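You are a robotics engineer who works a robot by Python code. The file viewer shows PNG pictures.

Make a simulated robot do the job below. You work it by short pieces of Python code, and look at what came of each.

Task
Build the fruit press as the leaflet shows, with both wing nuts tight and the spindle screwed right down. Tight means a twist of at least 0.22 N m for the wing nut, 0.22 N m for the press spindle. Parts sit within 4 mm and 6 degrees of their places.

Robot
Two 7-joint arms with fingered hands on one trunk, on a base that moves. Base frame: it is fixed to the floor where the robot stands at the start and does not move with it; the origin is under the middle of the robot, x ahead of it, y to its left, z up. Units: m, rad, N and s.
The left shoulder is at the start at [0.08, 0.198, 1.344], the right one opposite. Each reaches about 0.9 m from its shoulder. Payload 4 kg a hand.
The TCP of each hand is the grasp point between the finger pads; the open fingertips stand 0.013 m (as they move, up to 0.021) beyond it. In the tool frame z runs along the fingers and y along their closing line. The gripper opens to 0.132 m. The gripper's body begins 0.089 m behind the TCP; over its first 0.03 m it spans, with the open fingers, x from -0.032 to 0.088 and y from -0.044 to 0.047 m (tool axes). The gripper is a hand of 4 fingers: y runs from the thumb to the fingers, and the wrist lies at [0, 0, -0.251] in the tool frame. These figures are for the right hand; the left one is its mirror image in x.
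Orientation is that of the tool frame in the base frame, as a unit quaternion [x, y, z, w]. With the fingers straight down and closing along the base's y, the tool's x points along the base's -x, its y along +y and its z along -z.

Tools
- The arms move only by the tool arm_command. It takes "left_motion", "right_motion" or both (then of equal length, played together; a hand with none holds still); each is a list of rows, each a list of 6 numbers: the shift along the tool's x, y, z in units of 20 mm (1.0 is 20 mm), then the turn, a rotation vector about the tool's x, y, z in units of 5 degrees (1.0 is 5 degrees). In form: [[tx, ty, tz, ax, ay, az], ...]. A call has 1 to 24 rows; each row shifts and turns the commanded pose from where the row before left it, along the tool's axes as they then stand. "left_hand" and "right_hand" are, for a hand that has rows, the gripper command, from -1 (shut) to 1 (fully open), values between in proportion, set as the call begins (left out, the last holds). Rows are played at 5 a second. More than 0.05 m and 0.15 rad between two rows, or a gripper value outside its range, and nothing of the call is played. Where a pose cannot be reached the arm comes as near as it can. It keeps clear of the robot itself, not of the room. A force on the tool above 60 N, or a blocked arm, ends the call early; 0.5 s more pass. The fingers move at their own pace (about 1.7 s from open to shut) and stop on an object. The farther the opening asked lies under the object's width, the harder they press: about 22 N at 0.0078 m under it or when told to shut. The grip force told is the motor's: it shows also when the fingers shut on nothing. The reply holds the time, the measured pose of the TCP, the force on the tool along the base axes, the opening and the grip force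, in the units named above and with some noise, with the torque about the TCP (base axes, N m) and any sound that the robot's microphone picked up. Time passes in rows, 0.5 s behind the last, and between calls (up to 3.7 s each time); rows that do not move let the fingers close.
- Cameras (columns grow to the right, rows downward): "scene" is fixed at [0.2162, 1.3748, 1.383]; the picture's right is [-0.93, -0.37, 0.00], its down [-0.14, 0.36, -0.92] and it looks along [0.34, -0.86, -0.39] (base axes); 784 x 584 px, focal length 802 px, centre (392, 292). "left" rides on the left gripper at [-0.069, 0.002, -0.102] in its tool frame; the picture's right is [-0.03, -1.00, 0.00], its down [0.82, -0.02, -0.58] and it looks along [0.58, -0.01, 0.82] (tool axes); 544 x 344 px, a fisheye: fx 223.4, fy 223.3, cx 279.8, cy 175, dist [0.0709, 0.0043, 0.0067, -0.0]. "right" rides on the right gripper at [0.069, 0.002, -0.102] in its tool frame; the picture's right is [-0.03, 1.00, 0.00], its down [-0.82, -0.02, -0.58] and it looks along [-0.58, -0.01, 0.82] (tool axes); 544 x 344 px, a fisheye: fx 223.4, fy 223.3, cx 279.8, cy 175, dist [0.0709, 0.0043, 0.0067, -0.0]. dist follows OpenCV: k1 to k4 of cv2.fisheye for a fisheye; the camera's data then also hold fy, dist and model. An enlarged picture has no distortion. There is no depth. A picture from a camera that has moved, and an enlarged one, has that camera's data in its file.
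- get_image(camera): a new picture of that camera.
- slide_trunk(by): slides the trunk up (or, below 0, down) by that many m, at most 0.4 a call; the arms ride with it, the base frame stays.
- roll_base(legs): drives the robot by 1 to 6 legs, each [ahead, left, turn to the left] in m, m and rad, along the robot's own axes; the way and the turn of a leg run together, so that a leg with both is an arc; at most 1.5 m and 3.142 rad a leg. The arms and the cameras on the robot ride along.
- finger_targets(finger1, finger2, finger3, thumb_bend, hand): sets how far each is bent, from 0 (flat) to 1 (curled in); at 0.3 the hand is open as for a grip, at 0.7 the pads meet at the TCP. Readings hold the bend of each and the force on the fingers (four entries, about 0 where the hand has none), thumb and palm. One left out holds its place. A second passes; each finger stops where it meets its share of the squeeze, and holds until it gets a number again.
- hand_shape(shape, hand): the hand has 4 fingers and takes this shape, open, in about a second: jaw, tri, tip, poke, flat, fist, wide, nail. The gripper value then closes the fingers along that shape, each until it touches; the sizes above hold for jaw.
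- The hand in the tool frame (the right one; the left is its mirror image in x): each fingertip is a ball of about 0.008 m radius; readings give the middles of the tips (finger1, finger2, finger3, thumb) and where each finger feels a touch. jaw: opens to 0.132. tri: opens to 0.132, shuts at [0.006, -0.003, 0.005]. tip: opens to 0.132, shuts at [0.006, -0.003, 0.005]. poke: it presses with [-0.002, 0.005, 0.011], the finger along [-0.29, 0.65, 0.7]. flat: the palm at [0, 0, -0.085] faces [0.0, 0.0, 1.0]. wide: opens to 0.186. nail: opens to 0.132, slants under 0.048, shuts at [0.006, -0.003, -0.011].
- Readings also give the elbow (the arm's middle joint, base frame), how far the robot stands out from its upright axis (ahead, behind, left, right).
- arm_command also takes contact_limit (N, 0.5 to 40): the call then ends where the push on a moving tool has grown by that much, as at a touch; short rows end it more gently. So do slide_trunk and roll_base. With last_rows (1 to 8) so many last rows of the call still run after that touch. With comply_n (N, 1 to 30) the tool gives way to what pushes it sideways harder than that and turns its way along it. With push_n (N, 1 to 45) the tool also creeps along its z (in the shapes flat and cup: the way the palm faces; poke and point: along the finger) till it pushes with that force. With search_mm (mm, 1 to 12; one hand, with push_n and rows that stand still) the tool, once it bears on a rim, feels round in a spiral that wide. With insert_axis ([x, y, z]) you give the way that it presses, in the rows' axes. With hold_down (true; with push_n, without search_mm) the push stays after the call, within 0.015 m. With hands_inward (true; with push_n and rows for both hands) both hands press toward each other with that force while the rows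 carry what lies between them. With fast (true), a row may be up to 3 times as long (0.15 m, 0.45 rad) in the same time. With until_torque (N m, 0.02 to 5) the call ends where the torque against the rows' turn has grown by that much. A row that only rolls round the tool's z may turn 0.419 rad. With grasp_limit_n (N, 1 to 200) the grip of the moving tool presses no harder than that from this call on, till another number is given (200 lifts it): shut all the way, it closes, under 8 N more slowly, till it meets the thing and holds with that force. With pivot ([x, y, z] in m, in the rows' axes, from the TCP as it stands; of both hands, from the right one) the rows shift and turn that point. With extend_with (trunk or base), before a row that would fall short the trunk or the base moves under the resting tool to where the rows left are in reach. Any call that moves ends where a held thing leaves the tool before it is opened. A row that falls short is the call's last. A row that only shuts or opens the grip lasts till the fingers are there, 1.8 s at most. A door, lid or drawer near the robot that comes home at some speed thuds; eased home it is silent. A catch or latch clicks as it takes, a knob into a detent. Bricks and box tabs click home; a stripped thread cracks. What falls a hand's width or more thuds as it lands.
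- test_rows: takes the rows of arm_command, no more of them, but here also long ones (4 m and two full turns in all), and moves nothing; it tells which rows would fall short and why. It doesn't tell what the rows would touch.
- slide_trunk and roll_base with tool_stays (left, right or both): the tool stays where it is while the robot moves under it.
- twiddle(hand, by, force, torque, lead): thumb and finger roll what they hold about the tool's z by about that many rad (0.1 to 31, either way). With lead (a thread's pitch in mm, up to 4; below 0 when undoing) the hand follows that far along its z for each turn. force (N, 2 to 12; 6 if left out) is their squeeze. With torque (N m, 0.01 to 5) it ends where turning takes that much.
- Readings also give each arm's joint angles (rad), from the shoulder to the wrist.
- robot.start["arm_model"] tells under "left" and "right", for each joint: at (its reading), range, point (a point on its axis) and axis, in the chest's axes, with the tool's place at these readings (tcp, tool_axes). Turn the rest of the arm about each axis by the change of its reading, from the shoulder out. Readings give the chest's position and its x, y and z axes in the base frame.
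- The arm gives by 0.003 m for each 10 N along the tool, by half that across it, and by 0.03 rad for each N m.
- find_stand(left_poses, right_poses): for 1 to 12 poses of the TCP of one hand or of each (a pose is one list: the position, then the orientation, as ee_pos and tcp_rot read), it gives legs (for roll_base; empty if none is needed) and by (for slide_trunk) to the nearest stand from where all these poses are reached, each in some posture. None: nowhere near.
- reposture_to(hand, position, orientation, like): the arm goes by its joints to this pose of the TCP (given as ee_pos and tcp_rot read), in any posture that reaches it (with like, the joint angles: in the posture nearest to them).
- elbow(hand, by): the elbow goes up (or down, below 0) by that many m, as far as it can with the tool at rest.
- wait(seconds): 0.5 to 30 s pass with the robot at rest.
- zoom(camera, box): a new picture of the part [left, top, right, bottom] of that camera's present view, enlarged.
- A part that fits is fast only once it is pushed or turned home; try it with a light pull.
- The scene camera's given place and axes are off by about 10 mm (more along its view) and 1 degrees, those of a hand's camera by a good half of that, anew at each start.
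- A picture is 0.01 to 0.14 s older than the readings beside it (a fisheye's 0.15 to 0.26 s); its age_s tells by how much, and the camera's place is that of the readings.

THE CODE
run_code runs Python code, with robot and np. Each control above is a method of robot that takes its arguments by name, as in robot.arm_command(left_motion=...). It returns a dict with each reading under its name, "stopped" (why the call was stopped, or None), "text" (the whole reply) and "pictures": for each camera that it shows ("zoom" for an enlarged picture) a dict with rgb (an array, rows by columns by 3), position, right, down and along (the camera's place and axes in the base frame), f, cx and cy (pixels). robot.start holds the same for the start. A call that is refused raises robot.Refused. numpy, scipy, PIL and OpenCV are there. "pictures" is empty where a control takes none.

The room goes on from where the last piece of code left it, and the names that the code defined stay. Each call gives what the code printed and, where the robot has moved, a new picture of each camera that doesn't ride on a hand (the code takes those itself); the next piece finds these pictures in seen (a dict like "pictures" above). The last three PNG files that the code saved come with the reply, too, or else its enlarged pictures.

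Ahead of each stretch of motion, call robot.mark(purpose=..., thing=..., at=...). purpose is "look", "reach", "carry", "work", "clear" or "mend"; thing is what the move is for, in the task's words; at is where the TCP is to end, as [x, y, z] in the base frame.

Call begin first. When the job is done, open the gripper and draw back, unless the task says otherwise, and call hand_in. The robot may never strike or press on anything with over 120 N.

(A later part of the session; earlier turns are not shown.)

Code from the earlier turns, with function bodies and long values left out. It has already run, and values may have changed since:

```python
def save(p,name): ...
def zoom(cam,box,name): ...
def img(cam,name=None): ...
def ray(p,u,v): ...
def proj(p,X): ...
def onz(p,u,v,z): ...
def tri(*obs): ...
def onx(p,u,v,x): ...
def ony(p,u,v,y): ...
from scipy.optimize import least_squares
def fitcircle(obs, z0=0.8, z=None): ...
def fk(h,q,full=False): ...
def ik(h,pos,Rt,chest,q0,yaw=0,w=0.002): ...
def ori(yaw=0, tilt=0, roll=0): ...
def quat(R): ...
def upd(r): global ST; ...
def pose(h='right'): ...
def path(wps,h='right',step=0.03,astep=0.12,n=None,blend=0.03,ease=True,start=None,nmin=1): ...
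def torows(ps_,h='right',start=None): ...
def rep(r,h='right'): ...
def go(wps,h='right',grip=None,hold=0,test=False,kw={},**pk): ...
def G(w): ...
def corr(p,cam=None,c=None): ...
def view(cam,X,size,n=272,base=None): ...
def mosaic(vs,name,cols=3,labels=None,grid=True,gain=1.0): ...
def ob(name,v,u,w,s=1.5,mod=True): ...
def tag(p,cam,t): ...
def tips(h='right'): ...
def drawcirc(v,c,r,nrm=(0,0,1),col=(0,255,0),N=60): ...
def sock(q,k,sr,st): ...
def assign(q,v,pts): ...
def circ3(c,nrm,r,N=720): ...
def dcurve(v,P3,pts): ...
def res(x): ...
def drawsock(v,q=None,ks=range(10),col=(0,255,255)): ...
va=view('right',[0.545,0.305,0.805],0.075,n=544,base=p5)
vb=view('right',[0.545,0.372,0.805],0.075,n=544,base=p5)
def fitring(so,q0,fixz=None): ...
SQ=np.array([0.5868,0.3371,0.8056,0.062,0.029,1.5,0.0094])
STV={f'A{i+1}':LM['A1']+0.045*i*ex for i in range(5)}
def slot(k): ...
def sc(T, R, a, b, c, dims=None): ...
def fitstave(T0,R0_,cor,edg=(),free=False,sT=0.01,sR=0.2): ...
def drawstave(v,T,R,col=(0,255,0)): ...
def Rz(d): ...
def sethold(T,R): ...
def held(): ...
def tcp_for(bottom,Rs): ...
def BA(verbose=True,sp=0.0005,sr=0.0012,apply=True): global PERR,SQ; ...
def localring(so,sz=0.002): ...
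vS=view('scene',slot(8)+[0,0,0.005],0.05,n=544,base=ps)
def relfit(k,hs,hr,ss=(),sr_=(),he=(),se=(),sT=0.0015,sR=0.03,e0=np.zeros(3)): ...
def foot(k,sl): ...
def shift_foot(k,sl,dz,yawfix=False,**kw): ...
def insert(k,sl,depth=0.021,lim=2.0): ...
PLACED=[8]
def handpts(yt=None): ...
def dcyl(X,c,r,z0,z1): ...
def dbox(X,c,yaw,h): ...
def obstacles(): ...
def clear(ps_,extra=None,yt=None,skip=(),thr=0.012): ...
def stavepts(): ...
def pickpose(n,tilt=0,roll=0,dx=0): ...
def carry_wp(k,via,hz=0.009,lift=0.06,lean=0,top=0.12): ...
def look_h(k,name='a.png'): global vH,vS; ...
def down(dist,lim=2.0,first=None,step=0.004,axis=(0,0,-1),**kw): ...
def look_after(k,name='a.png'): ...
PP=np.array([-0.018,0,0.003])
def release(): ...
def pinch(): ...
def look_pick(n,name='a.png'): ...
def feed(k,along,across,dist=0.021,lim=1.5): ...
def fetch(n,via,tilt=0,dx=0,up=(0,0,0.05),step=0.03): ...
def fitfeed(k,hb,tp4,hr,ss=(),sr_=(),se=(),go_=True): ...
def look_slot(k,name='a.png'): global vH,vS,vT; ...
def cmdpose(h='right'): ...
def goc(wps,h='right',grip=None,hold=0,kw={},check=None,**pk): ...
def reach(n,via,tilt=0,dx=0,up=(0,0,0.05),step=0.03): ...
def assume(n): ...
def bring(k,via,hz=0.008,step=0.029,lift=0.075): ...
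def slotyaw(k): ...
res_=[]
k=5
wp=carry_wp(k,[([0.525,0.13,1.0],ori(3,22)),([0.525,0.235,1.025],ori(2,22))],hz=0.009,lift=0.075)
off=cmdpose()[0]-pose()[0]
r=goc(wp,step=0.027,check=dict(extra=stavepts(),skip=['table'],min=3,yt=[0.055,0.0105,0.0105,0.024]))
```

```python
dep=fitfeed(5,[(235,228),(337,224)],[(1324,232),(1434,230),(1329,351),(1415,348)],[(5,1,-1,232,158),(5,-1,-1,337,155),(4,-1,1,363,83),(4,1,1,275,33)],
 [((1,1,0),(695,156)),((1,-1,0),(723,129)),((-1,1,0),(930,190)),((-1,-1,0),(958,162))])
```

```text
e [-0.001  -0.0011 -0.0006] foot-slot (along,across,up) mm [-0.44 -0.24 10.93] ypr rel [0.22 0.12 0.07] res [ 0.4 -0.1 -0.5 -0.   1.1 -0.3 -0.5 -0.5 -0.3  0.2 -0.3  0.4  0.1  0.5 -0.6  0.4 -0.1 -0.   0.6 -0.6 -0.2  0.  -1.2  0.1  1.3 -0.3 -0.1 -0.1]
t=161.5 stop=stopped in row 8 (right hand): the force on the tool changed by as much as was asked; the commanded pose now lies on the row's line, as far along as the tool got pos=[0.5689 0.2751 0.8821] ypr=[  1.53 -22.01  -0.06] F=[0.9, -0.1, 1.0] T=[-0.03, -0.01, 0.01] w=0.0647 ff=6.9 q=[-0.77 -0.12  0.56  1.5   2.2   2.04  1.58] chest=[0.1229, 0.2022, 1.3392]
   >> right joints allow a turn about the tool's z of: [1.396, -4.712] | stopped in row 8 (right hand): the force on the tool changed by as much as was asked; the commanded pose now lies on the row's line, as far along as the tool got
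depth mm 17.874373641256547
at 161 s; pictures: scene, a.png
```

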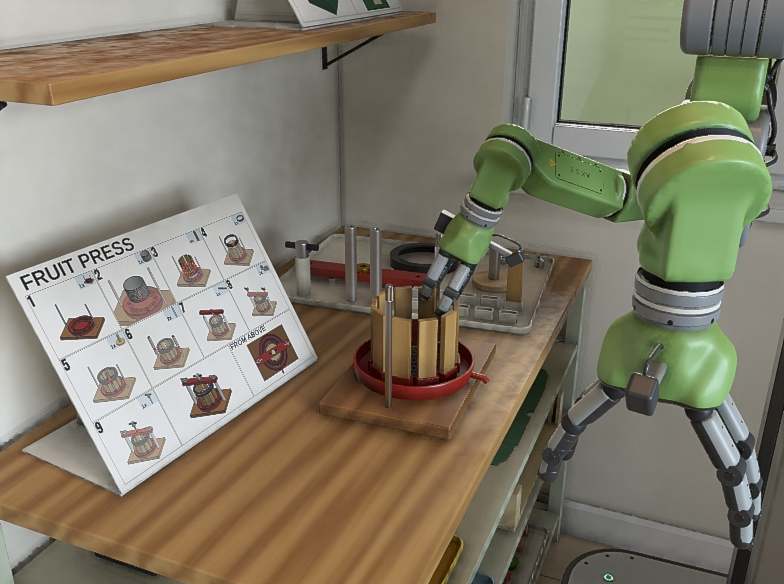

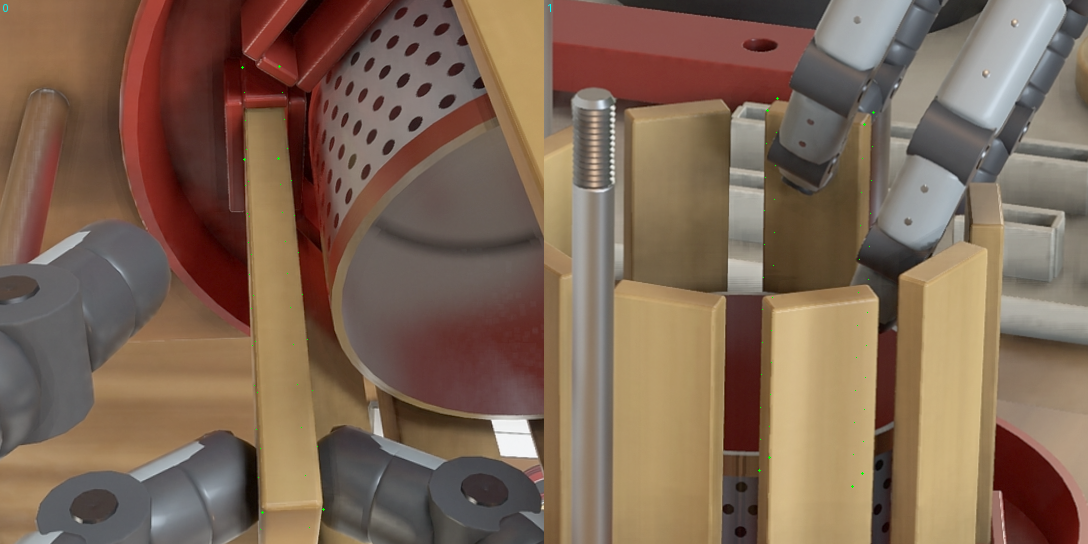

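```python
robot.mark(purpose='clear',thing='stave',at=(pose()[0]+[0,0,0.05]).round(3).tolist())
r=upd(robot.finger_targets(finger2=0.63,finger3=0.645,hand='right')); print(r['right_bend'],r['right_finger forces']); PLACED.append(5)
Rt0=ori(slotyaw(4))
for y1 in (0.04,0.055):
    out={}
    for hz in (0.05,0.02,0.0,-0.017):
        p_=slot(4)+[0,0,hz+0.1]-Rt0@PP
        for yt in ([y1,0.0105,0.0105,0.024],[y1,0.02,0.02,0.024]):
            P=handpts(yt); X=p_+P[:,:3]@Rt0.T
            for n,f in obstacles().items():
                d=round(1000*float((f(X)-P[:,3]).min()),1)
                if d<15: out[n]=min(out.get(n,99),d)
    print(y1,out)
tp_,Rt=pickpose('B1'); pg,Rg=cmdpose(); tp_=tp_-[0,0,0.001]
robot.mark(purpose='reach',thing='stave',at=tp_.round(3).tolist())
goc([(pg+[0,0,0.075],None),([0.505,0.235,1.0],ori(2,12)),([0.49,0.08,0.98],ori(4,2)),(tp_+[0,0,0.06],Rt),(tp_,Rt)],step=0.03,check=dict(yt=[0.055,0.02,0.017,0.024],min=1.5))
v=view('right',tips()[1:3].mean(0),0.07,n=544); mosaic([drawstave(v,STV['B1'],Rz(4))],'a.png',cols=1,gain=1.3)
```

```text
[0.41, 0.63, 0.64, 0.6] [0.0, 0.1, 0.1, 0.0, 0.0, 0.0]
0.04 {'st2': 9.0, 'st3': 11.2}
0.055 {'st2': 12.9, 'st1': 14.4}
18 rows; close to: {'rodN': (3.6, 'row', 1, 'hand'), 'st2': (4.7, 'row', 1, 'hand'), 'st3': (3.0, 'row', 1, 'hand'), 'st5': (4.9, 'row', 1, 'hand'), 'B1': (5.0, 'row', 17, 'hand')}
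t=166.8 stop=None pos=[0.4914 0.0097 0.8637] ypr=[4.24 0.   0.  ] F=[1.1, 0.6, -0.3] T=[-0.01, -0.01, 0.05] w=0.0648 ff=0.0 q=[-0.01 -0.61  0.91  1.6   2.21  2.44  0.58] chest=[0.1209, 0.2006, 1.3397]
   >> right joints allow a turn about the tool's z of: [2.793, -3.84]
   target [0.4889 0.0077 0.866 ]
at 167 s; pictures: scene, a.png
```

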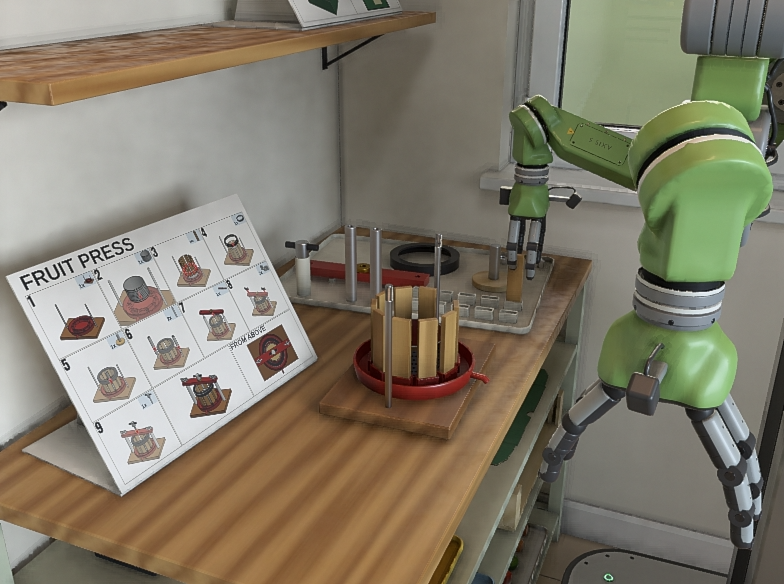

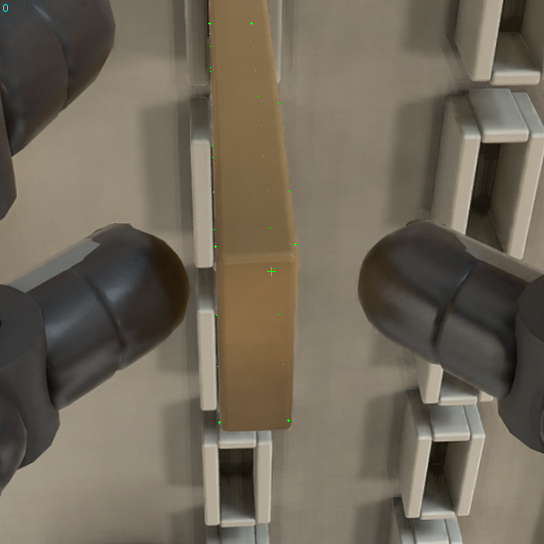

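```python
pinch(); assume('B1')
bring(4,[([0.495,0.10,1.0],ori(-5)),([0.505,0.21,1.025],ori(-24))])
```

```text
[[-0.0185  0.0102  0.0029]
 [-0.0182 -0.009   0.0032]] [0.0, 6.0, 6.2, 0.0, 0.0, 0.0]
held [-0.0157  0.0006 -0.0108]
Traceback (most recent call last):
  File "code90", line 3, in <module>
    bring(4,[([0.495,0.10,1.0],ori(-5)),([0.505,0.21,1.025],ori(-24))])
    ~~~~~^^^^^^^^^^^^^^^^^^^^^^^^^^^^^^^^^^^^^^^^^^^^^^^^^^^^^^^^^^^^^^
  File "code78", line 9, in bring
    r=goc(wp,step=step,astep=0.135,check=dict(extra=stavepts(),skip=['table'],min=3)); print(r['right_finger forces'])
  File "code77", line 13, in goc
    t=robot.test_rows(**{h+'_motion':rows})['text']; assert 'every row' in t,t
                                                            ^^^^^^^^^^^^^^^^
AssertionError: right hand would fall short: row 9, 11 (row 9: joint 3, 6 at its end (1 is at the shoulder); short by 0.018 m and 0.052 rad; another posture of the arm reaches the last pose; with extend_with the robot looks for a place from which the rows are in reach)
right fingertips at the last pose, as now bent (base frame): [[0.555, 0.35, 0.906], [0.56, 0.294, 0.908], [0.548, 0.277, 0.908], [0.51, 0.285, 0.906]]
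at 168 s; pictures: scene
```

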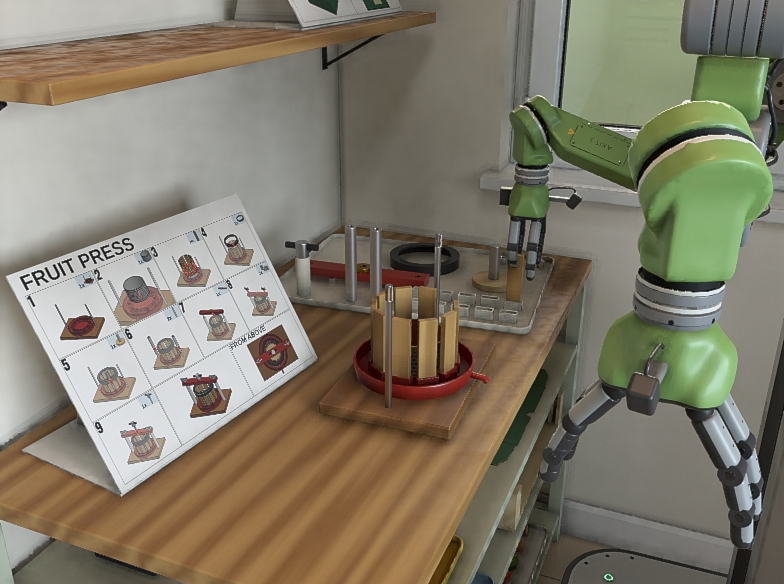

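```python
wp=carry_wp(4,[([0.50,0.10,0.972],ori(-5)),([0.515,0.22,1.008],ori(-26))],hz=0.009,lift=0.075,top=0.107)
off=cmdpose()[0]-pose()[0]; wp[0]=(wp[0][0]+off,None)
robot.mark(purpose='carry',thing='stave',at=(wp[-1][0]-[0,0,0.025]).round(3).tolist())
r=goc(wp,step=0.027,blend=0.02,check=dict(extra=stavepts(),skip=['table'],min=5)); print(r['right_finger forces'])
look_slot(4)
```

```text
20 rows; close to: {'sieve': (8.0, 'row', 18, 'held'), 'st3': (10.5, 'row', 17, 'held'), 'st5': (10.5, 'row', 17, 'held')}
t=172.3 stop=None pos=[0.5377 0.2948 0.9111] ypr=[-34.66  -0.14  -0.44] F=[0.1, 0.5, 0.4] T=[0.01, 0.02, -0.01] w=0.0648 ff=5.9 q=[-0.71 -0.08  1.03  0.94  2.21  2.43  1.96] chest=[0.1221, 0.2, 1.3366]
   >> right joints allow a turn about the tool's z of: [1.396, -5.236]
   target [0.5384 0.2947 0.913 ]
[0.0, 6.2, 6.2, 0.0, 0.1, 0.1]
foot [0.5505 0.2858 0.8119] slot [0.5517 0.2863 0.8048]
at 172 s; pictures: scene, a.png
```

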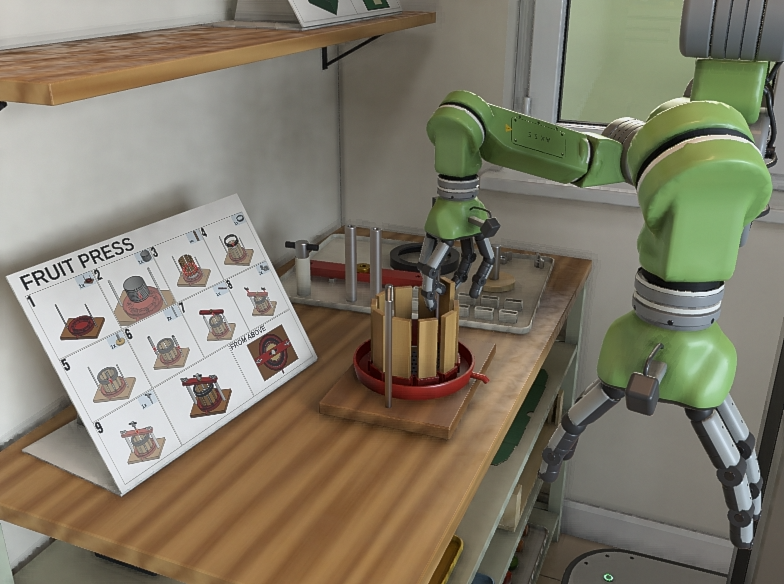

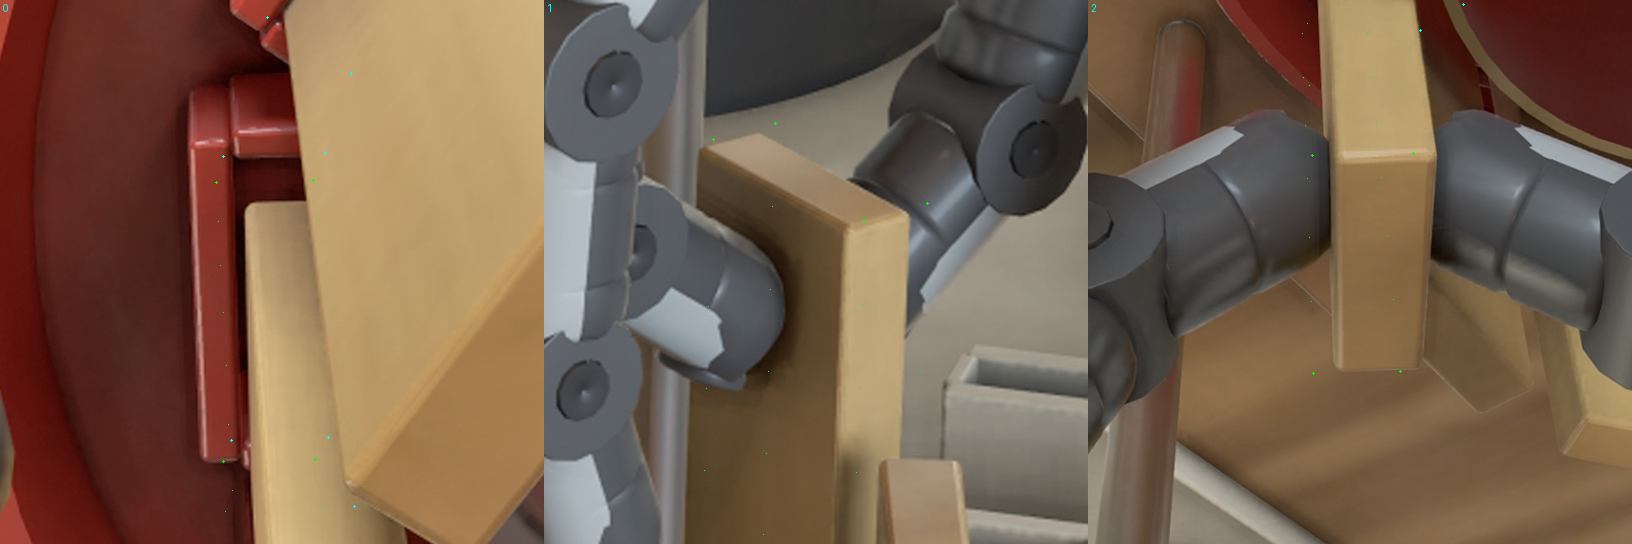

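```python
def fitfeed(k,hb,tp4,hr,ss=(),sr_=(),se=(),go_=True):
    hs=[(vH,c,uv) for c,uv in zip([(-1,-1,1),(-1,1,1)],hb) if uv]+[(vT,c,uv) for c,uv in zip([(-1,-1,0),(-1,1,0),(1,-1,0),(1,1,0)],tp4) if uv]
    sl=relfit(k,hs,[(vH,)+tuple(x) for x in hr],[(vS,c,uv) for c,uv in ss],[(vS,)+tuple(x) for x in sr_],se=[(vS,c,uv) for c,uv in se],sT=0.003)
    T,R=held(); d=sl-sc(T,R,0,0,1); h=-d[2]
    assert np.hypot(d[0],d[1])<0.006 and 0.001<h<0.012
    p0,Rn=pose(); zs=[min(h,max(0.003,0.6*h)),min(h,0.0015),-0.001,-0.005,-0.009,-0.013,-0.017,-0.0205]
    ps_=[(p0+[d[0],d[1],z-h],Rn) for z in zs]
    r=upd(robot.arm_command(right_motion=torows(ps_),contact_limit=1.5)); rep(r)
    dep=(p0-pose()[0])[2]-h; print('depth mm',dep*1000); look_after(k); return dep
dep=fitfeed(4,[(245,203),None],[(1336,155),(1436,152),(1335,371),(1423,368)],[(4,1,-1,232,159),(4,1,1,241,442)],
 [((1,1,0),(699,152)),((1,-1,0),(761,133)),((-1,1,0),(846,231)),((-1,-1,0),(911,213))])
```

```text
e [-0.0008 -0.0005  0.0001] foot-slot (along,across,up) mm [1.61 0.52 5.75] ypr rel [-0.11 -0.67 -0.27] res [-0.1 -0.2  0.3 -0.2  0.1  0.2  0.3 -0.  -0.7  0.3  0.3 -0.2 -0.3  0.1 -0.5 -0.8 -0.5 -0.   0.8  0.3  0.1  0.6]
t=174.7 stop=stopped in row 8 (right hand): the force on the tool changed by as much as was asked; the commanded pose now lies on the row's line, as far along as the tool got pos=[0.537  0.2955 0.887 ] ypr=[-34.44  -0.18  -0.19] F=[-0.4, 0.4, -0.7] T=[-0.02, 0.0, 0.02] w=0.0648 ff=6.5 q=[-0.71 -0.07  0.96  0.95  2.28  2.33  2.03] chest=[0.1233, 0.2014, 1.3389]
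   >> right joints allow a turn about the tool's z of: [1.047, -5.236] | stopped in row 8 (right hand): the force on the tool changed by as much as was asked; the commanded pose now lies on the row's line, as far along as the tool got
depth mm 18.34549699080601
at 175 s; pictures: scene, a.png
```

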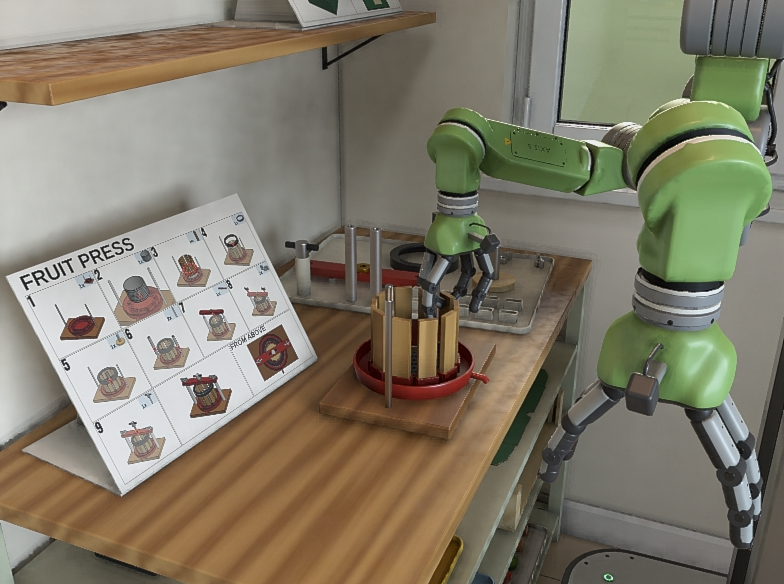

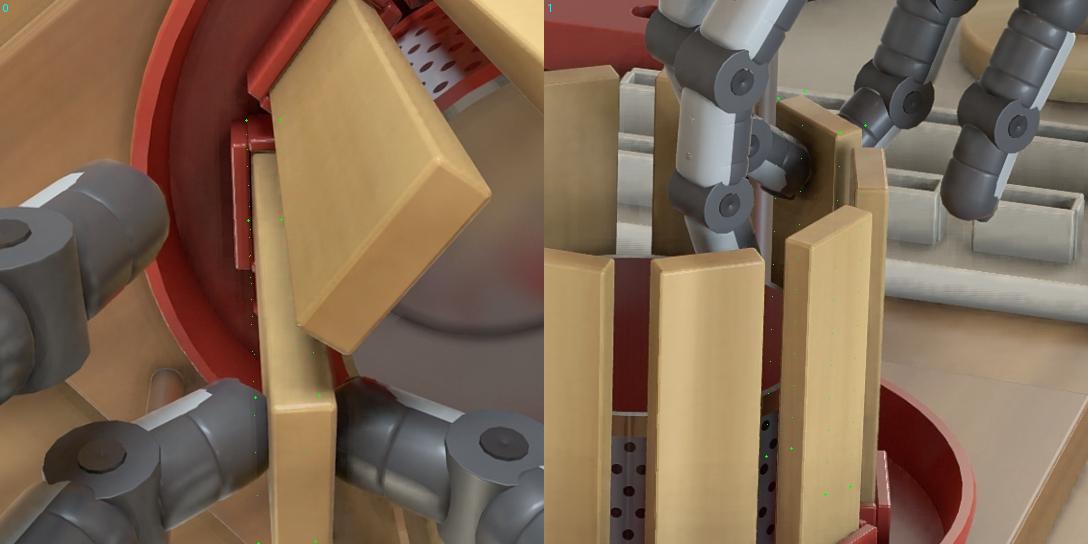

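```python
release(); PLACED.append(4)
HP=np.array([0.7402,-0.1537,0.7845]); pg,Rg=cmdpose()
robot.mark(purpose='reach',thing='hoop',at=[0.74,-0.154,0.765])
wp=[(pg+[0,0,0.055],None),([0.505,0.20,0.985],ori(-15)),([0.58,0.03,0.96],ori(30)),([0.735,-0.15,0.85],ori(88))]
r=goc(wp,step=0.034,astep=0.14,check=dict(yt=[0.055,0.02,0.02,0.024],min=4))
r=upd(robot.hand_shape(shape='wide',hand='right')); rep(r); print(r['right_fingertips'],r['right_bend'])
ph=img('right','b.png'); ps=img('scene')
vhp=view('right',HP,0.19,n=544,base=ph); vring=view('scene',[SQ[0],SQ[1],0.895],0.16,n=816,base=ps)
x=vring
for k in range(10): x=drawstave(x,np.r_[slot(k)[:2],0.8975],Rz(slotyaw(k)))
mosaic([x],'a.png',cols=1,gain=1.2,grid=False); mosaic([drawcirc(drawcirc(vhp,HP,0.0748),HP,0.056)],'c.png',cols=1,gain=1.6)
```

```text
[0.41, 0.63, 0.63, 0.6] [0.1, 0.1, 0.1, 0.0, 0.0, 0.1]
20 rows; close to: {'st4': (6.8, 'row', 1, 'hand')}
t=181.0 stop=None pos=[ 0.7352 -0.1498  0.8504] ypr=[87.89  0.17  0.16] F=[-0.6, 0.6, -0.1] T=[0.02, -0.04, -0.02] w=0.0648 ff=0.0 q=[ 0.29  0.52  0.7   0.27  2.58  1.79 -0.8 ] chest=[0.1236, 0.1998, 1.3377]
   >> right joints allow a turn about the tool's z of: [3.84, -2.269]
   target [ 0.735 -0.15   0.85 ]
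t=181.9 stop=None pos=[ 0.7353 -0.1497  0.8506] ypr=[87.89  0.16 -0.  ] F=[-1.0, -0.8, 0.3] T=[0.01, -0.01, -0.02] w=0.1513 ff=0.0 q=[ 0.29  0.52  0.7   0.27  2.58  1.79 -0.8 ] chest=[0.1235, 0.1998, 1.3377]
[[0.0179, 0.1009, -0.0124], [-0.0173, 0.098, -0.0084], [-0.0181, -0.0993, -0.0112], [0.0188, -0.0954, -0.0076]] [0.03, 0.06, 0.04, 0.32]
at 182 s; pictures: scene, b.png, a.png, c.png
```

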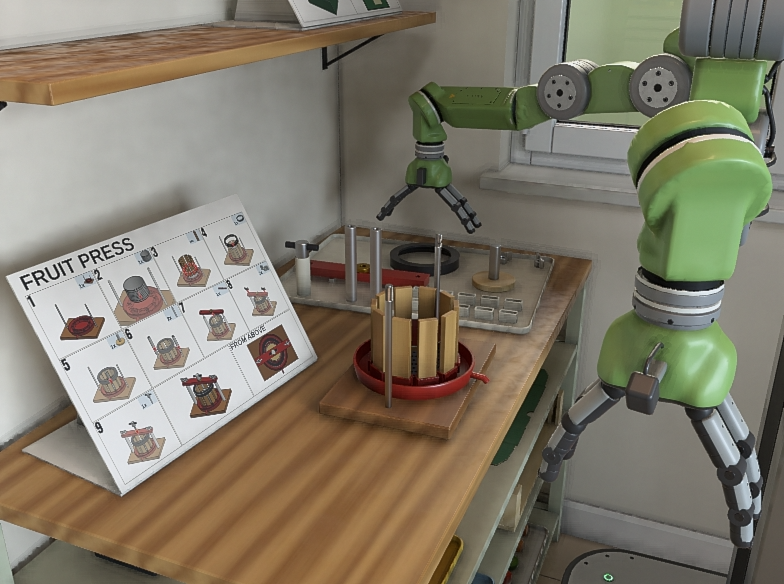

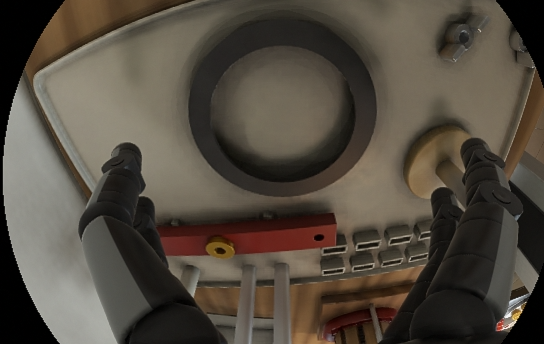

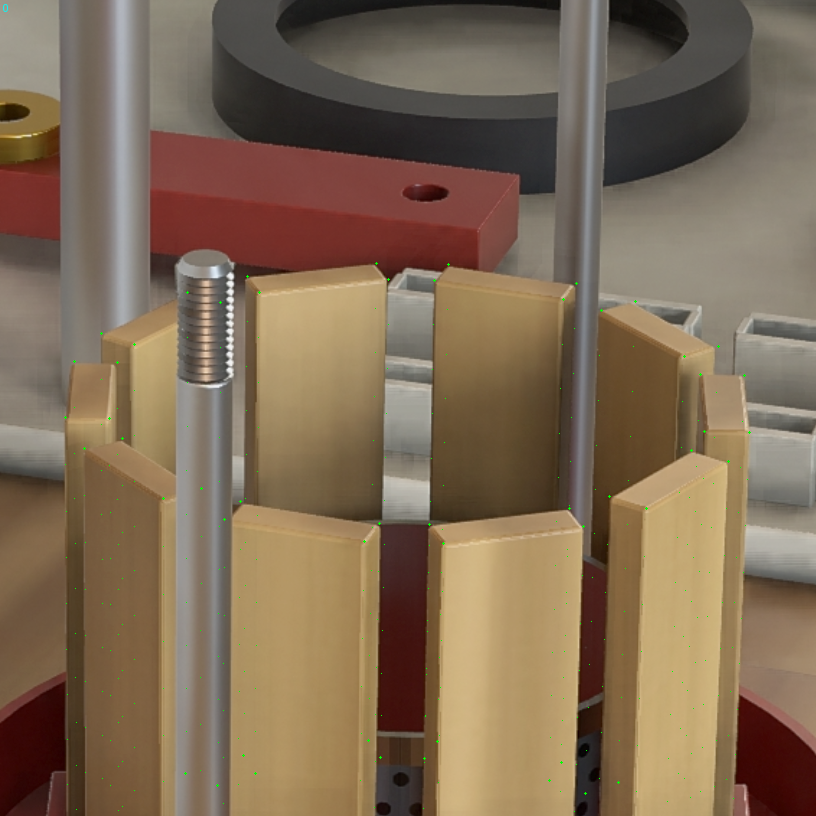

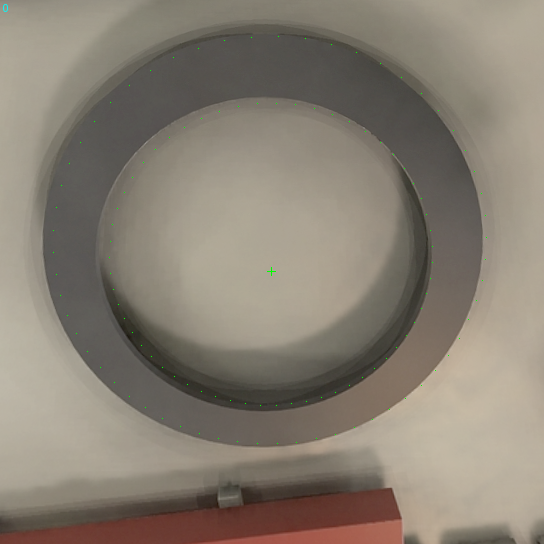

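```python
pts_=[(44,240),(483,236),(262,34),(262,446),(108,92),(418,88),(110,388),(418,386)]
print(fitcircle([(corr(vhp),pts_[:4])],z=0.7845), fitcircle([(corr(vhp),[(97,250),(432,250),(264,97),(264,411)])],z=0.7845))
ps=img('scene'); vhs=view('scene',HP,0.18,n=816,base=ps)
mosaic([drawcirc(drawcirc(drawcirc(vhs,HP,0.0748),HP,0.056),HP-[0,0,0.021],0.0748)],'a.png',cols=1,gain=1.8)
print(robot.test_rows(right_motion=[[0,0,4.5,0,0,0]])['text'])
```

```text
(array([ 0.7423, -0.1534,  0.0757,  0.7845]), np.float64(6.283131984111123e-05)) (array([ 0.7422, -0.1532,  0.0582,  0.7845]), np.float64(8.307482133868699e-05))
every row is in reach
right fingertips at the last pose, as now bent (base frame): [[0.632, -0.164, 0.773], [0.634, -0.128, 0.772], [0.837, -0.136, 0.772], [0.835, -0.172, 0.773]]
at 182 s; pictures: scene, a.png
```

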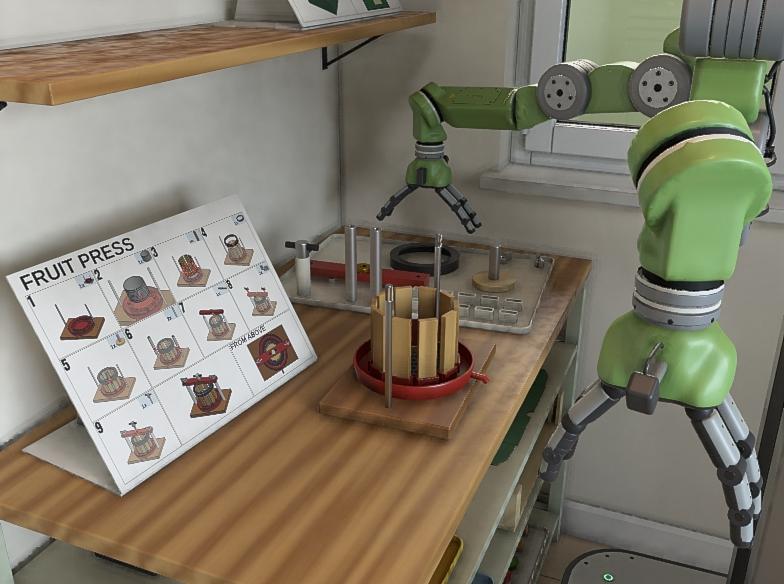

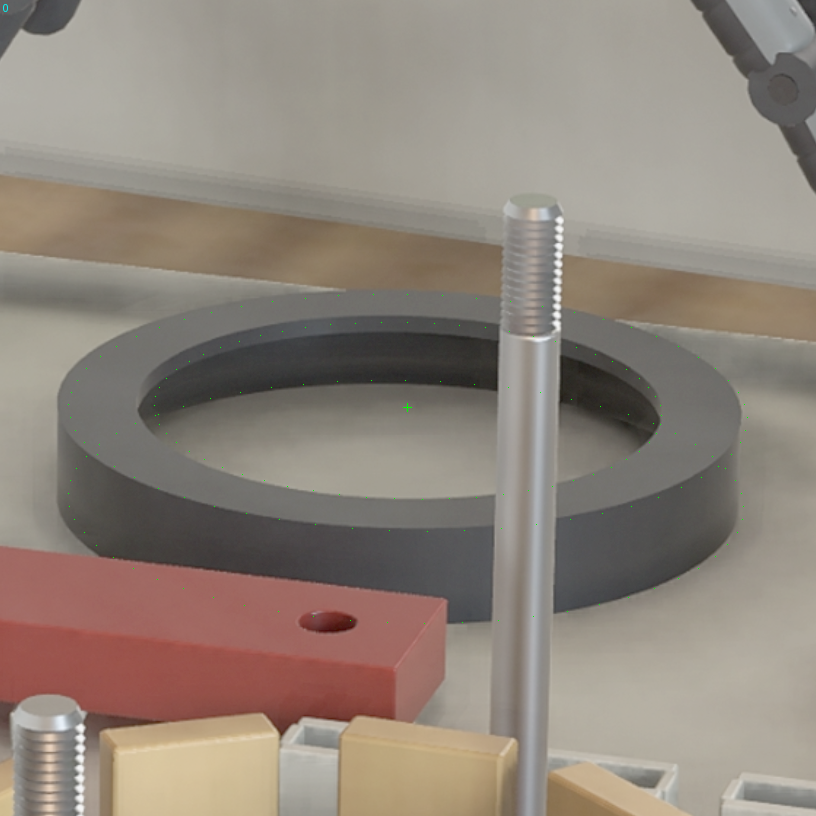

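```python
HP=np.array([0.742,-0.1533,0.7852])
tg=np.array([HP[0],HP[1],0.778])
r=goc([(tg+[0,0,0.035],ori(90)),(tg,ori(90))],step=0.014,grip=2*0.164/0.186-1,kw=dict(grasp_limit_n=15)); print(r['right_fingertips'],tips())
ph=img('right'); ps=img('scene')
a=view('scene',HP+[0,0,0.02],0.24,n=700,base=ps); b=view('right',HP,0.26,n=700,base=ph)
mosaic([a,b],'a.png',cols=2,gain=1.6)
```

```text
t=183.9 stop=None pos=[ 0.7421 -0.1537  0.7743] ypr=[90.16 -0.08  0.24] F=[-0.2, -0.2, -0.1] T=[0.01, -0.01, 0.02] w=0.1641 ff=0.0 q=[ 0.29  0.87  0.11  0.25  2.72  1.46 -0.71] chest=[0.1238, 0.1998, 1.3377]
   >> right joints allow a turn about the tool's z of: [3.665, -2.269]
   target [ 0.742  -0.1533  0.778 ]
[[0.018, 0.0894, -0.0047], [-0.0174, 0.0893, -0.0043], [-0.0184, -0.0887, -0.0055], [0.018, -0.0897, -0.0054]] [[ 0.6528 -0.172   0.7794]
 [ 0.6528 -0.1366  0.779 ]
 [ 0.8308 -0.1351  0.7794]
 [ 0.8319 -0.1715  0.7793]]
at 184 s; pictures: scene, a.png
```

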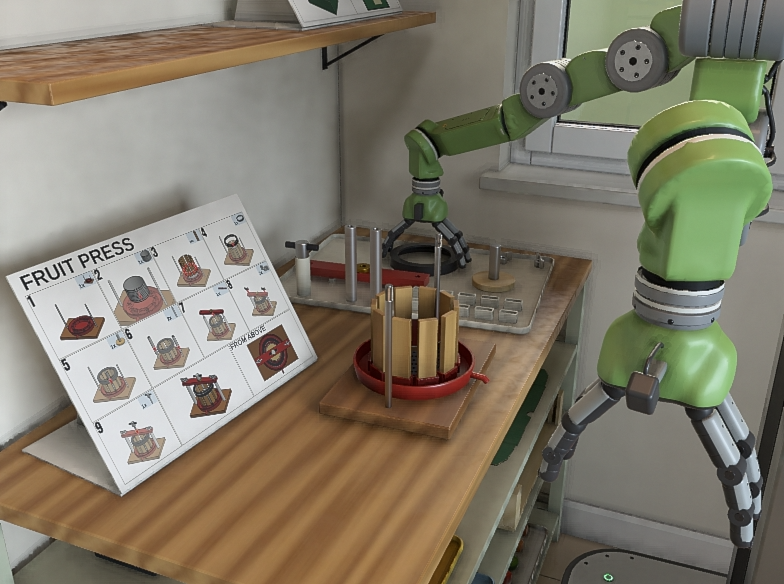

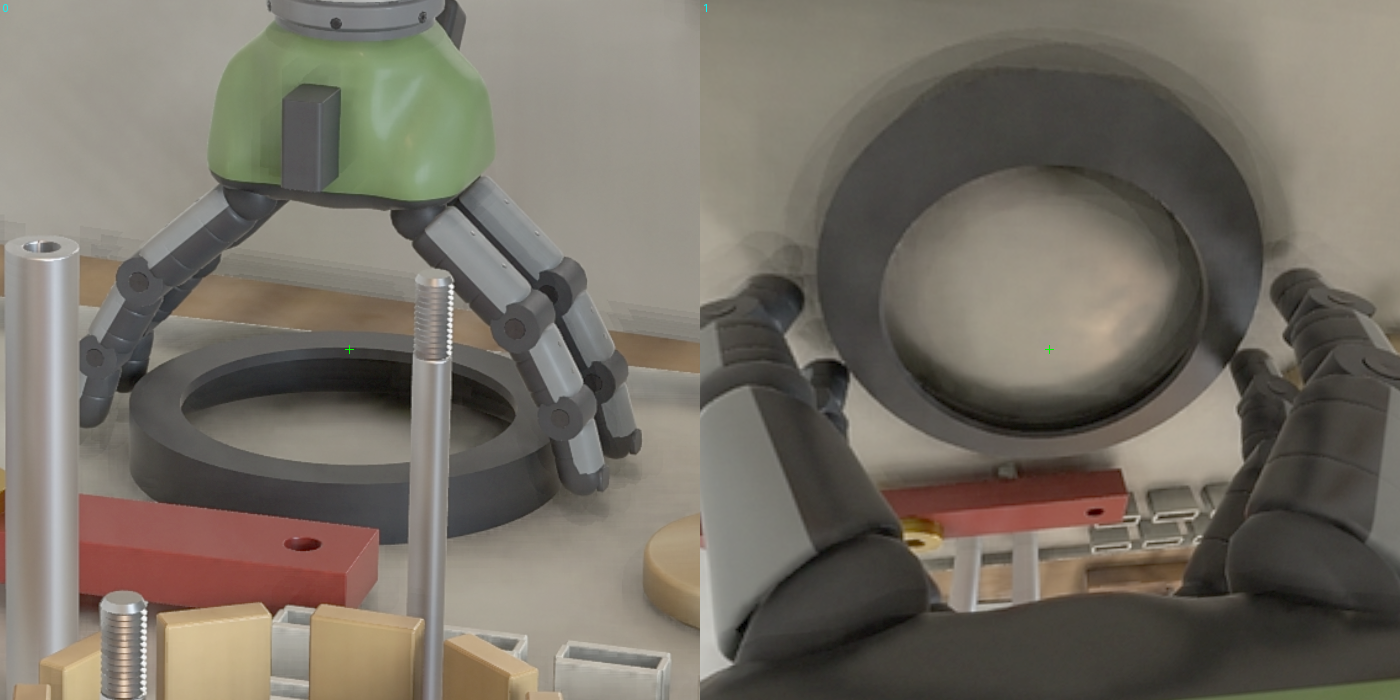

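```python
p0,Rn=pose()
r=upd(robot.arm_command(right_motion=torows([(p0+[0,0,0.002],Rn)])+[[0]*6]*6,right_hand=-1,grasp_limit_n=15)); rep(r); print(r['right_fingertips'],r['right_finger forces'],r.get('right_touch'),tips())
```

```text
t=185.6 stop=None pos=[ 0.7418 -0.1539  0.7795] ypr=[90.16  0.    0.  ] F=[-0.4, 1.4, 4.4] T=[-0.05, -0.02, 0.01] w=0.1463 ff=15.3 q=[ 0.29  0.82  0.14  0.31  2.7   1.5  -0.72] chest=[0.1218, 0.2004, 1.3381]
   >> right joints allow a turn about the tool's z of: [3.665, -2.269]
[[0.0182, 0.0797, 0.001], [-0.0178, 0.0805, 0.0008], [-0.0181, -0.08, 0.0023], [0.0193, -0.0798, 0.0015]] [16.0, 15.0, 15.9, 0.0, 13.8, 0.0] [[0.0174, 0.0744, -0.0077], [-0.0175, 0.0742, -0.008], [-0.0166, -0.0741, -0.0077], [0.0172, -0.0738, -0.0084]] [[ 0.6622 -0.1723  0.7785]
 [ 0.6612 -0.1363  0.7787]
 [ 0.8217 -0.1356  0.7772]
 [ 0.8217 -0.173   0.778 ]]
at 186 s; pictures: scene
```

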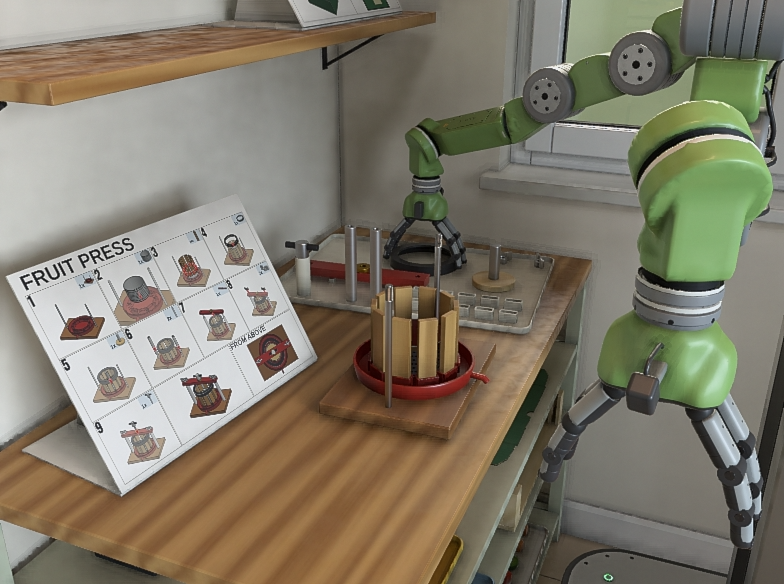

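```python
pg,Rg=pose(); HB=Rg.T@(HP-pg)
robot.mark(purpose='carry',thing='hoop',at=[0.587,0.337,0.896])
pc,Rc=cmdpose()
r=goc([(pc+[0,0,0.04],None),([0.70,-0.10,0.90],ori(90))],step=0.018); print(r['right_fingertips'],r['right_finger forces'],r.get('right_touch'))
def hoopviews(name='a.png'):
    global va,vb
    pg,Rg=pose(); c=pg+Rg@HB; ph=img('right'); ps=img('scene')
    va=view('scene',c-[0,0,0.01],0.19,n=700,base=ps); vb=view('right',c,0.24,n=700,base=ph)
    mosaic([drawcirc(drawcirc(drawcirc(x,c,0.0755),c,0.058),c-[0,0,0.022],0.0755) for x in(va,vb)],name,cols=2,gain=1.7); return c
c=hoopviews()
```

```text
t=188.1 stop=None pos=[ 0.7    -0.1005  0.8992] ypr=[90.16 -0.    0.16] F=[-0.1, 0.3, -3.6] T=[0.02, 0.04, 0.03] w=0.1469 ff=14.8 q=[ 0.21  0.19  0.98  0.55  2.4   2.13 -0.94] chest=[0.123, 0.1998, 1.3378]
   >> right joints allow a turn about the tool's z of: [4.189, -2.094]
   target [ 0.7 -0.1  0.9]
[[0.0189, 0.0798, 0.0018], [-0.0184, 0.0808, 0.0008], [-0.0181, -0.08, 0.0023], [0.0192, -0.0789, 0.001]] [17.0, 14.6, 16.2, 0.0, 15.4, 0.1] [[0.0176, 0.0738, -0.0071], [-0.017, 0.074, -0.0073], [-0.0169, -0.0751, -0.0068], [0.0175, -0.0739, -0.0065]]
at 188 s; pictures: scene, a.png
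```

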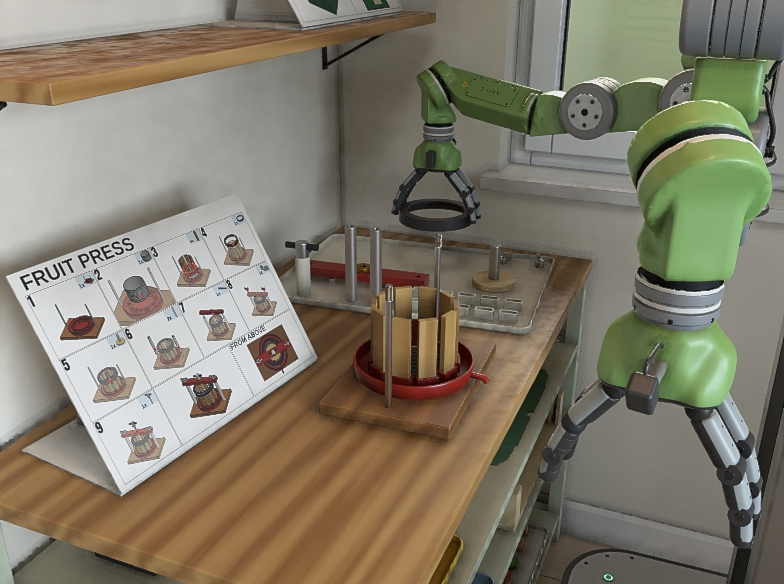

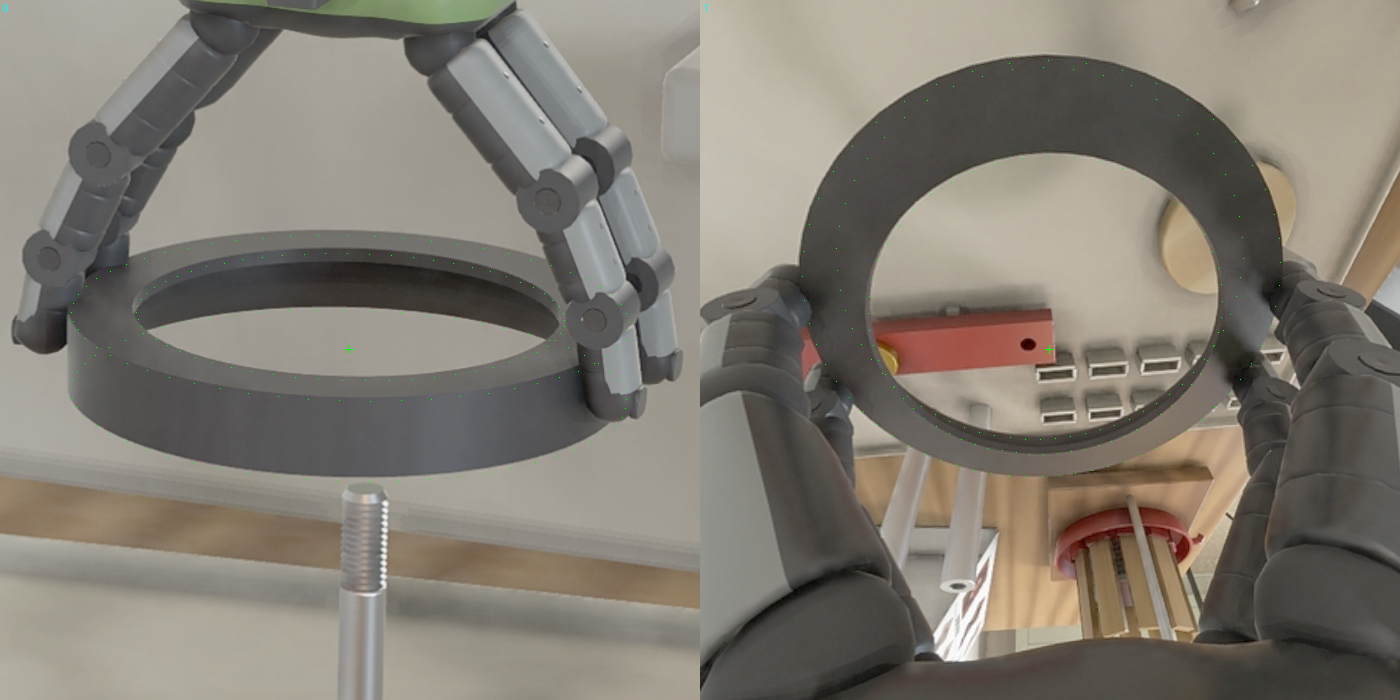

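```python
HB=np.array([HB[0],0.0,-0.0075]); print(HB)
Rt=ori(90); tg=np.array([SQ[0],SQ[1],0.9275])-Rt@HB
hoop_pts=np.array([[HB[0]+0.068*np.cos(a),0.068*np.sin(a),0.007,0.008] for a in np.linspace(0,2*np.pi,40)])
r=goc([([0.625,0.08,1.02],Rt),([0.595,0.27,1.02],Rt),(tg+[0,0,0.075],Rt),(tg,Rt)],step=0.028,hold=1,check=dict(extra=hoop_pts,min=4)); print(r['right_finger forces'],r.get('right_touch'))
c=hoopviews(); print(c)
x=va
for k in range(10): x=drawstave(x,np.r_[slot(k)[:2],0.897],Rz(slotyaw(k)))
y=vb
for k in range(10): y=drawstave(y,np.r_[slot(k)[:2],0.897],Rz(slotyaw(k)))
mosaic([drawcirc(drawcirc(drawcirc(v,c,0.0755),c,0.058),c-[0,0,0.022],0.0755) for v in(x,y)],'a.png',cols=2,gain=1.5,grid=False)
```

```text
[-0.0006  0.     -0.0075]
22 rows; close to: {'st8': (7.0, 'row', 22, 'held'), 'st9': (7.0, 'row', 22, 'held'), 'st0': (7.0, 'row', 22, 'held'), 'st1': (7.1, 'row', 22, 'held'), 'st2': (7.1, 'row', 22, 'held'), 'st7': (7.0, 'row', 22, 'held'), 'st6': (7.0, 'row', 22, 'held'), 'st3': (7.0, 'row', 22, 'held'), 'st5': (7.0, 'row', 22, 'held'), 'st4': (7.0, 'row', 22, 'held')}
t=193.8 stop=None pos=[0.5861 0.3352 0.9207] ypr=[90.16 -0.    0.16] F=[0.2, 0.3, -2.1] T=[0.06, 0.0, 0.01] w=0.1453 ff=15.4 q=[-0.71  0.21  0.92  0.68  2.32  2.28 -0.12] chest=[0.1225, 0.203, 1.3392]
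   >> right joints allow a turn about the tool's z of: [3.316, -2.967]
   target [0.587  0.3367 0.92  ]
[16.1, 13.1, 16.1, 0.1, 13.9, 0.1] [[0.0165, 0.0751, -0.0017], [-0.0171, 0.0747, -0.0001], [-0.0168, -0.0732, -0.0054], [0.0177, -0.0733, -0.0062]]
[0.5861 0.3358 0.9282]
at 194 s; pictures: scene, a.png
```

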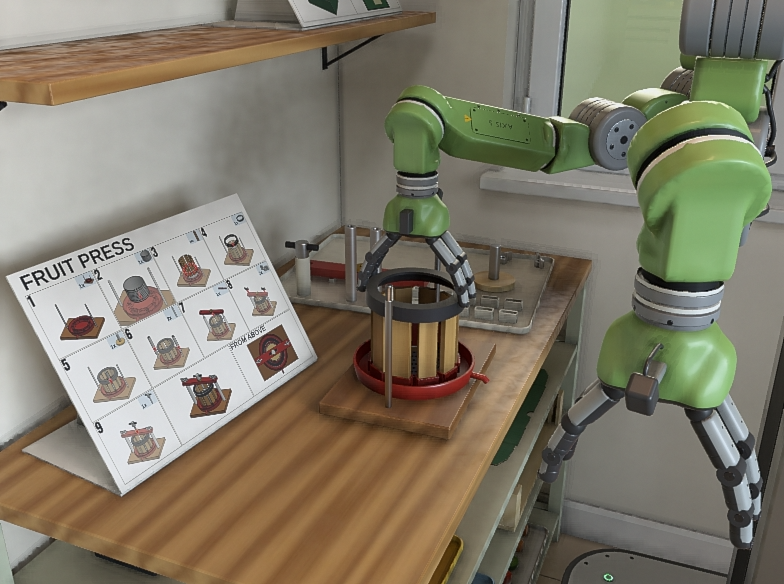

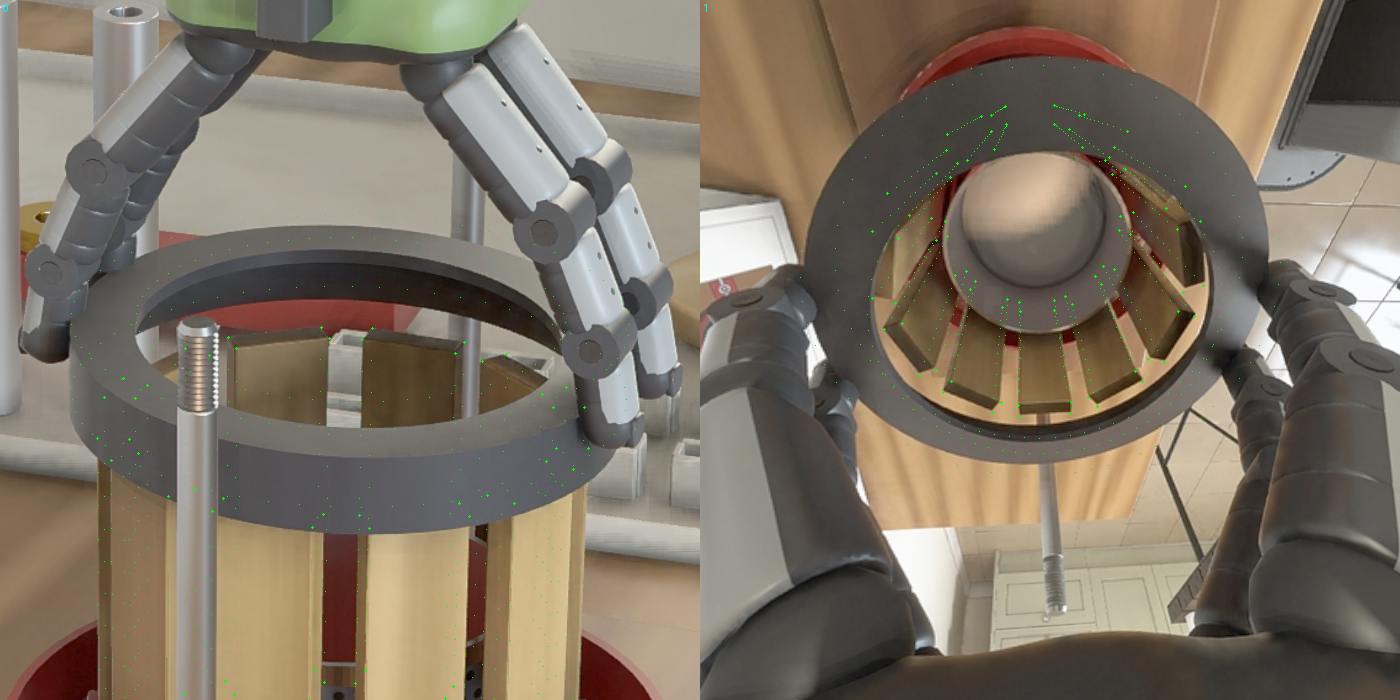

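```python
va=corr(va); vb=corr(vb)
def hfit(obs,c0):
    def res(x):
        n=np.array([x[3],x[4],1.]); n/=np.linalg.norm(n); out=[]
        for v,kind,pts in obs:
            e=x[5:8] if v['cam']=='right' else np.zeros(3)
            P3={'o':lambda:circ3(x[:3]-e,n,0.0755),'i':lambda:circ3(x[:3]-e,n,0.058),'b':lambda:circ3(x[:3]-e-n*0.022,n,0.0755)}[kind]()
            out+=list(np.array(dcurve(v,P3,pts))/1.5)
        return np.r_[out,x[5:8]/0.0012]
    s=least_squares(res,np.r_[c0,0,0,0,0,0],x_scale=[1e-3]*3+[0.02]*2+[1e-3]*3); print(s.x,s.fun.round(1)); return s.x
hx=hfit([(va,'o',[(70,330),(330,225),(370,456),(150,258),(500,252),(130,408),(520,433)]),(va,'b',[(370,533),(130,484),(520,510)]),(va,'i',[(134,335),(340,250),(360,428),(500,405)]),
 (vb,'o',[(104,272),(569,250),(345,56),(340,464)]),(vb,'i',[(171,295),(513,290),(345,152),(345,437)])],c)
n=np.array([hx[3],hx[4],1.]); n/=np.linalg.norm(n); print('bottom centre',hx[:3]-0.022*n,'ring',SQ[:2])
```

```text
[ 0.5867  0.3354  0.9222 -0.0145  0.0213  0.0003  0.0001 -0.0007] [ 0.4 -1.4  0.   0.8  1.9  0.1  1.5 -0.1  0.   0.2  0.  -0.7 -0.8 -0.6 -0.6 -0.3 -0.3 -1.4  0.4  0.   0.7  2.   0.2  0.1 -0.6]
bottom centre [0.587  0.335  0.9002] ring [0.587  0.3373]
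at 194 s; pictures: none, as the robot has not moved
```

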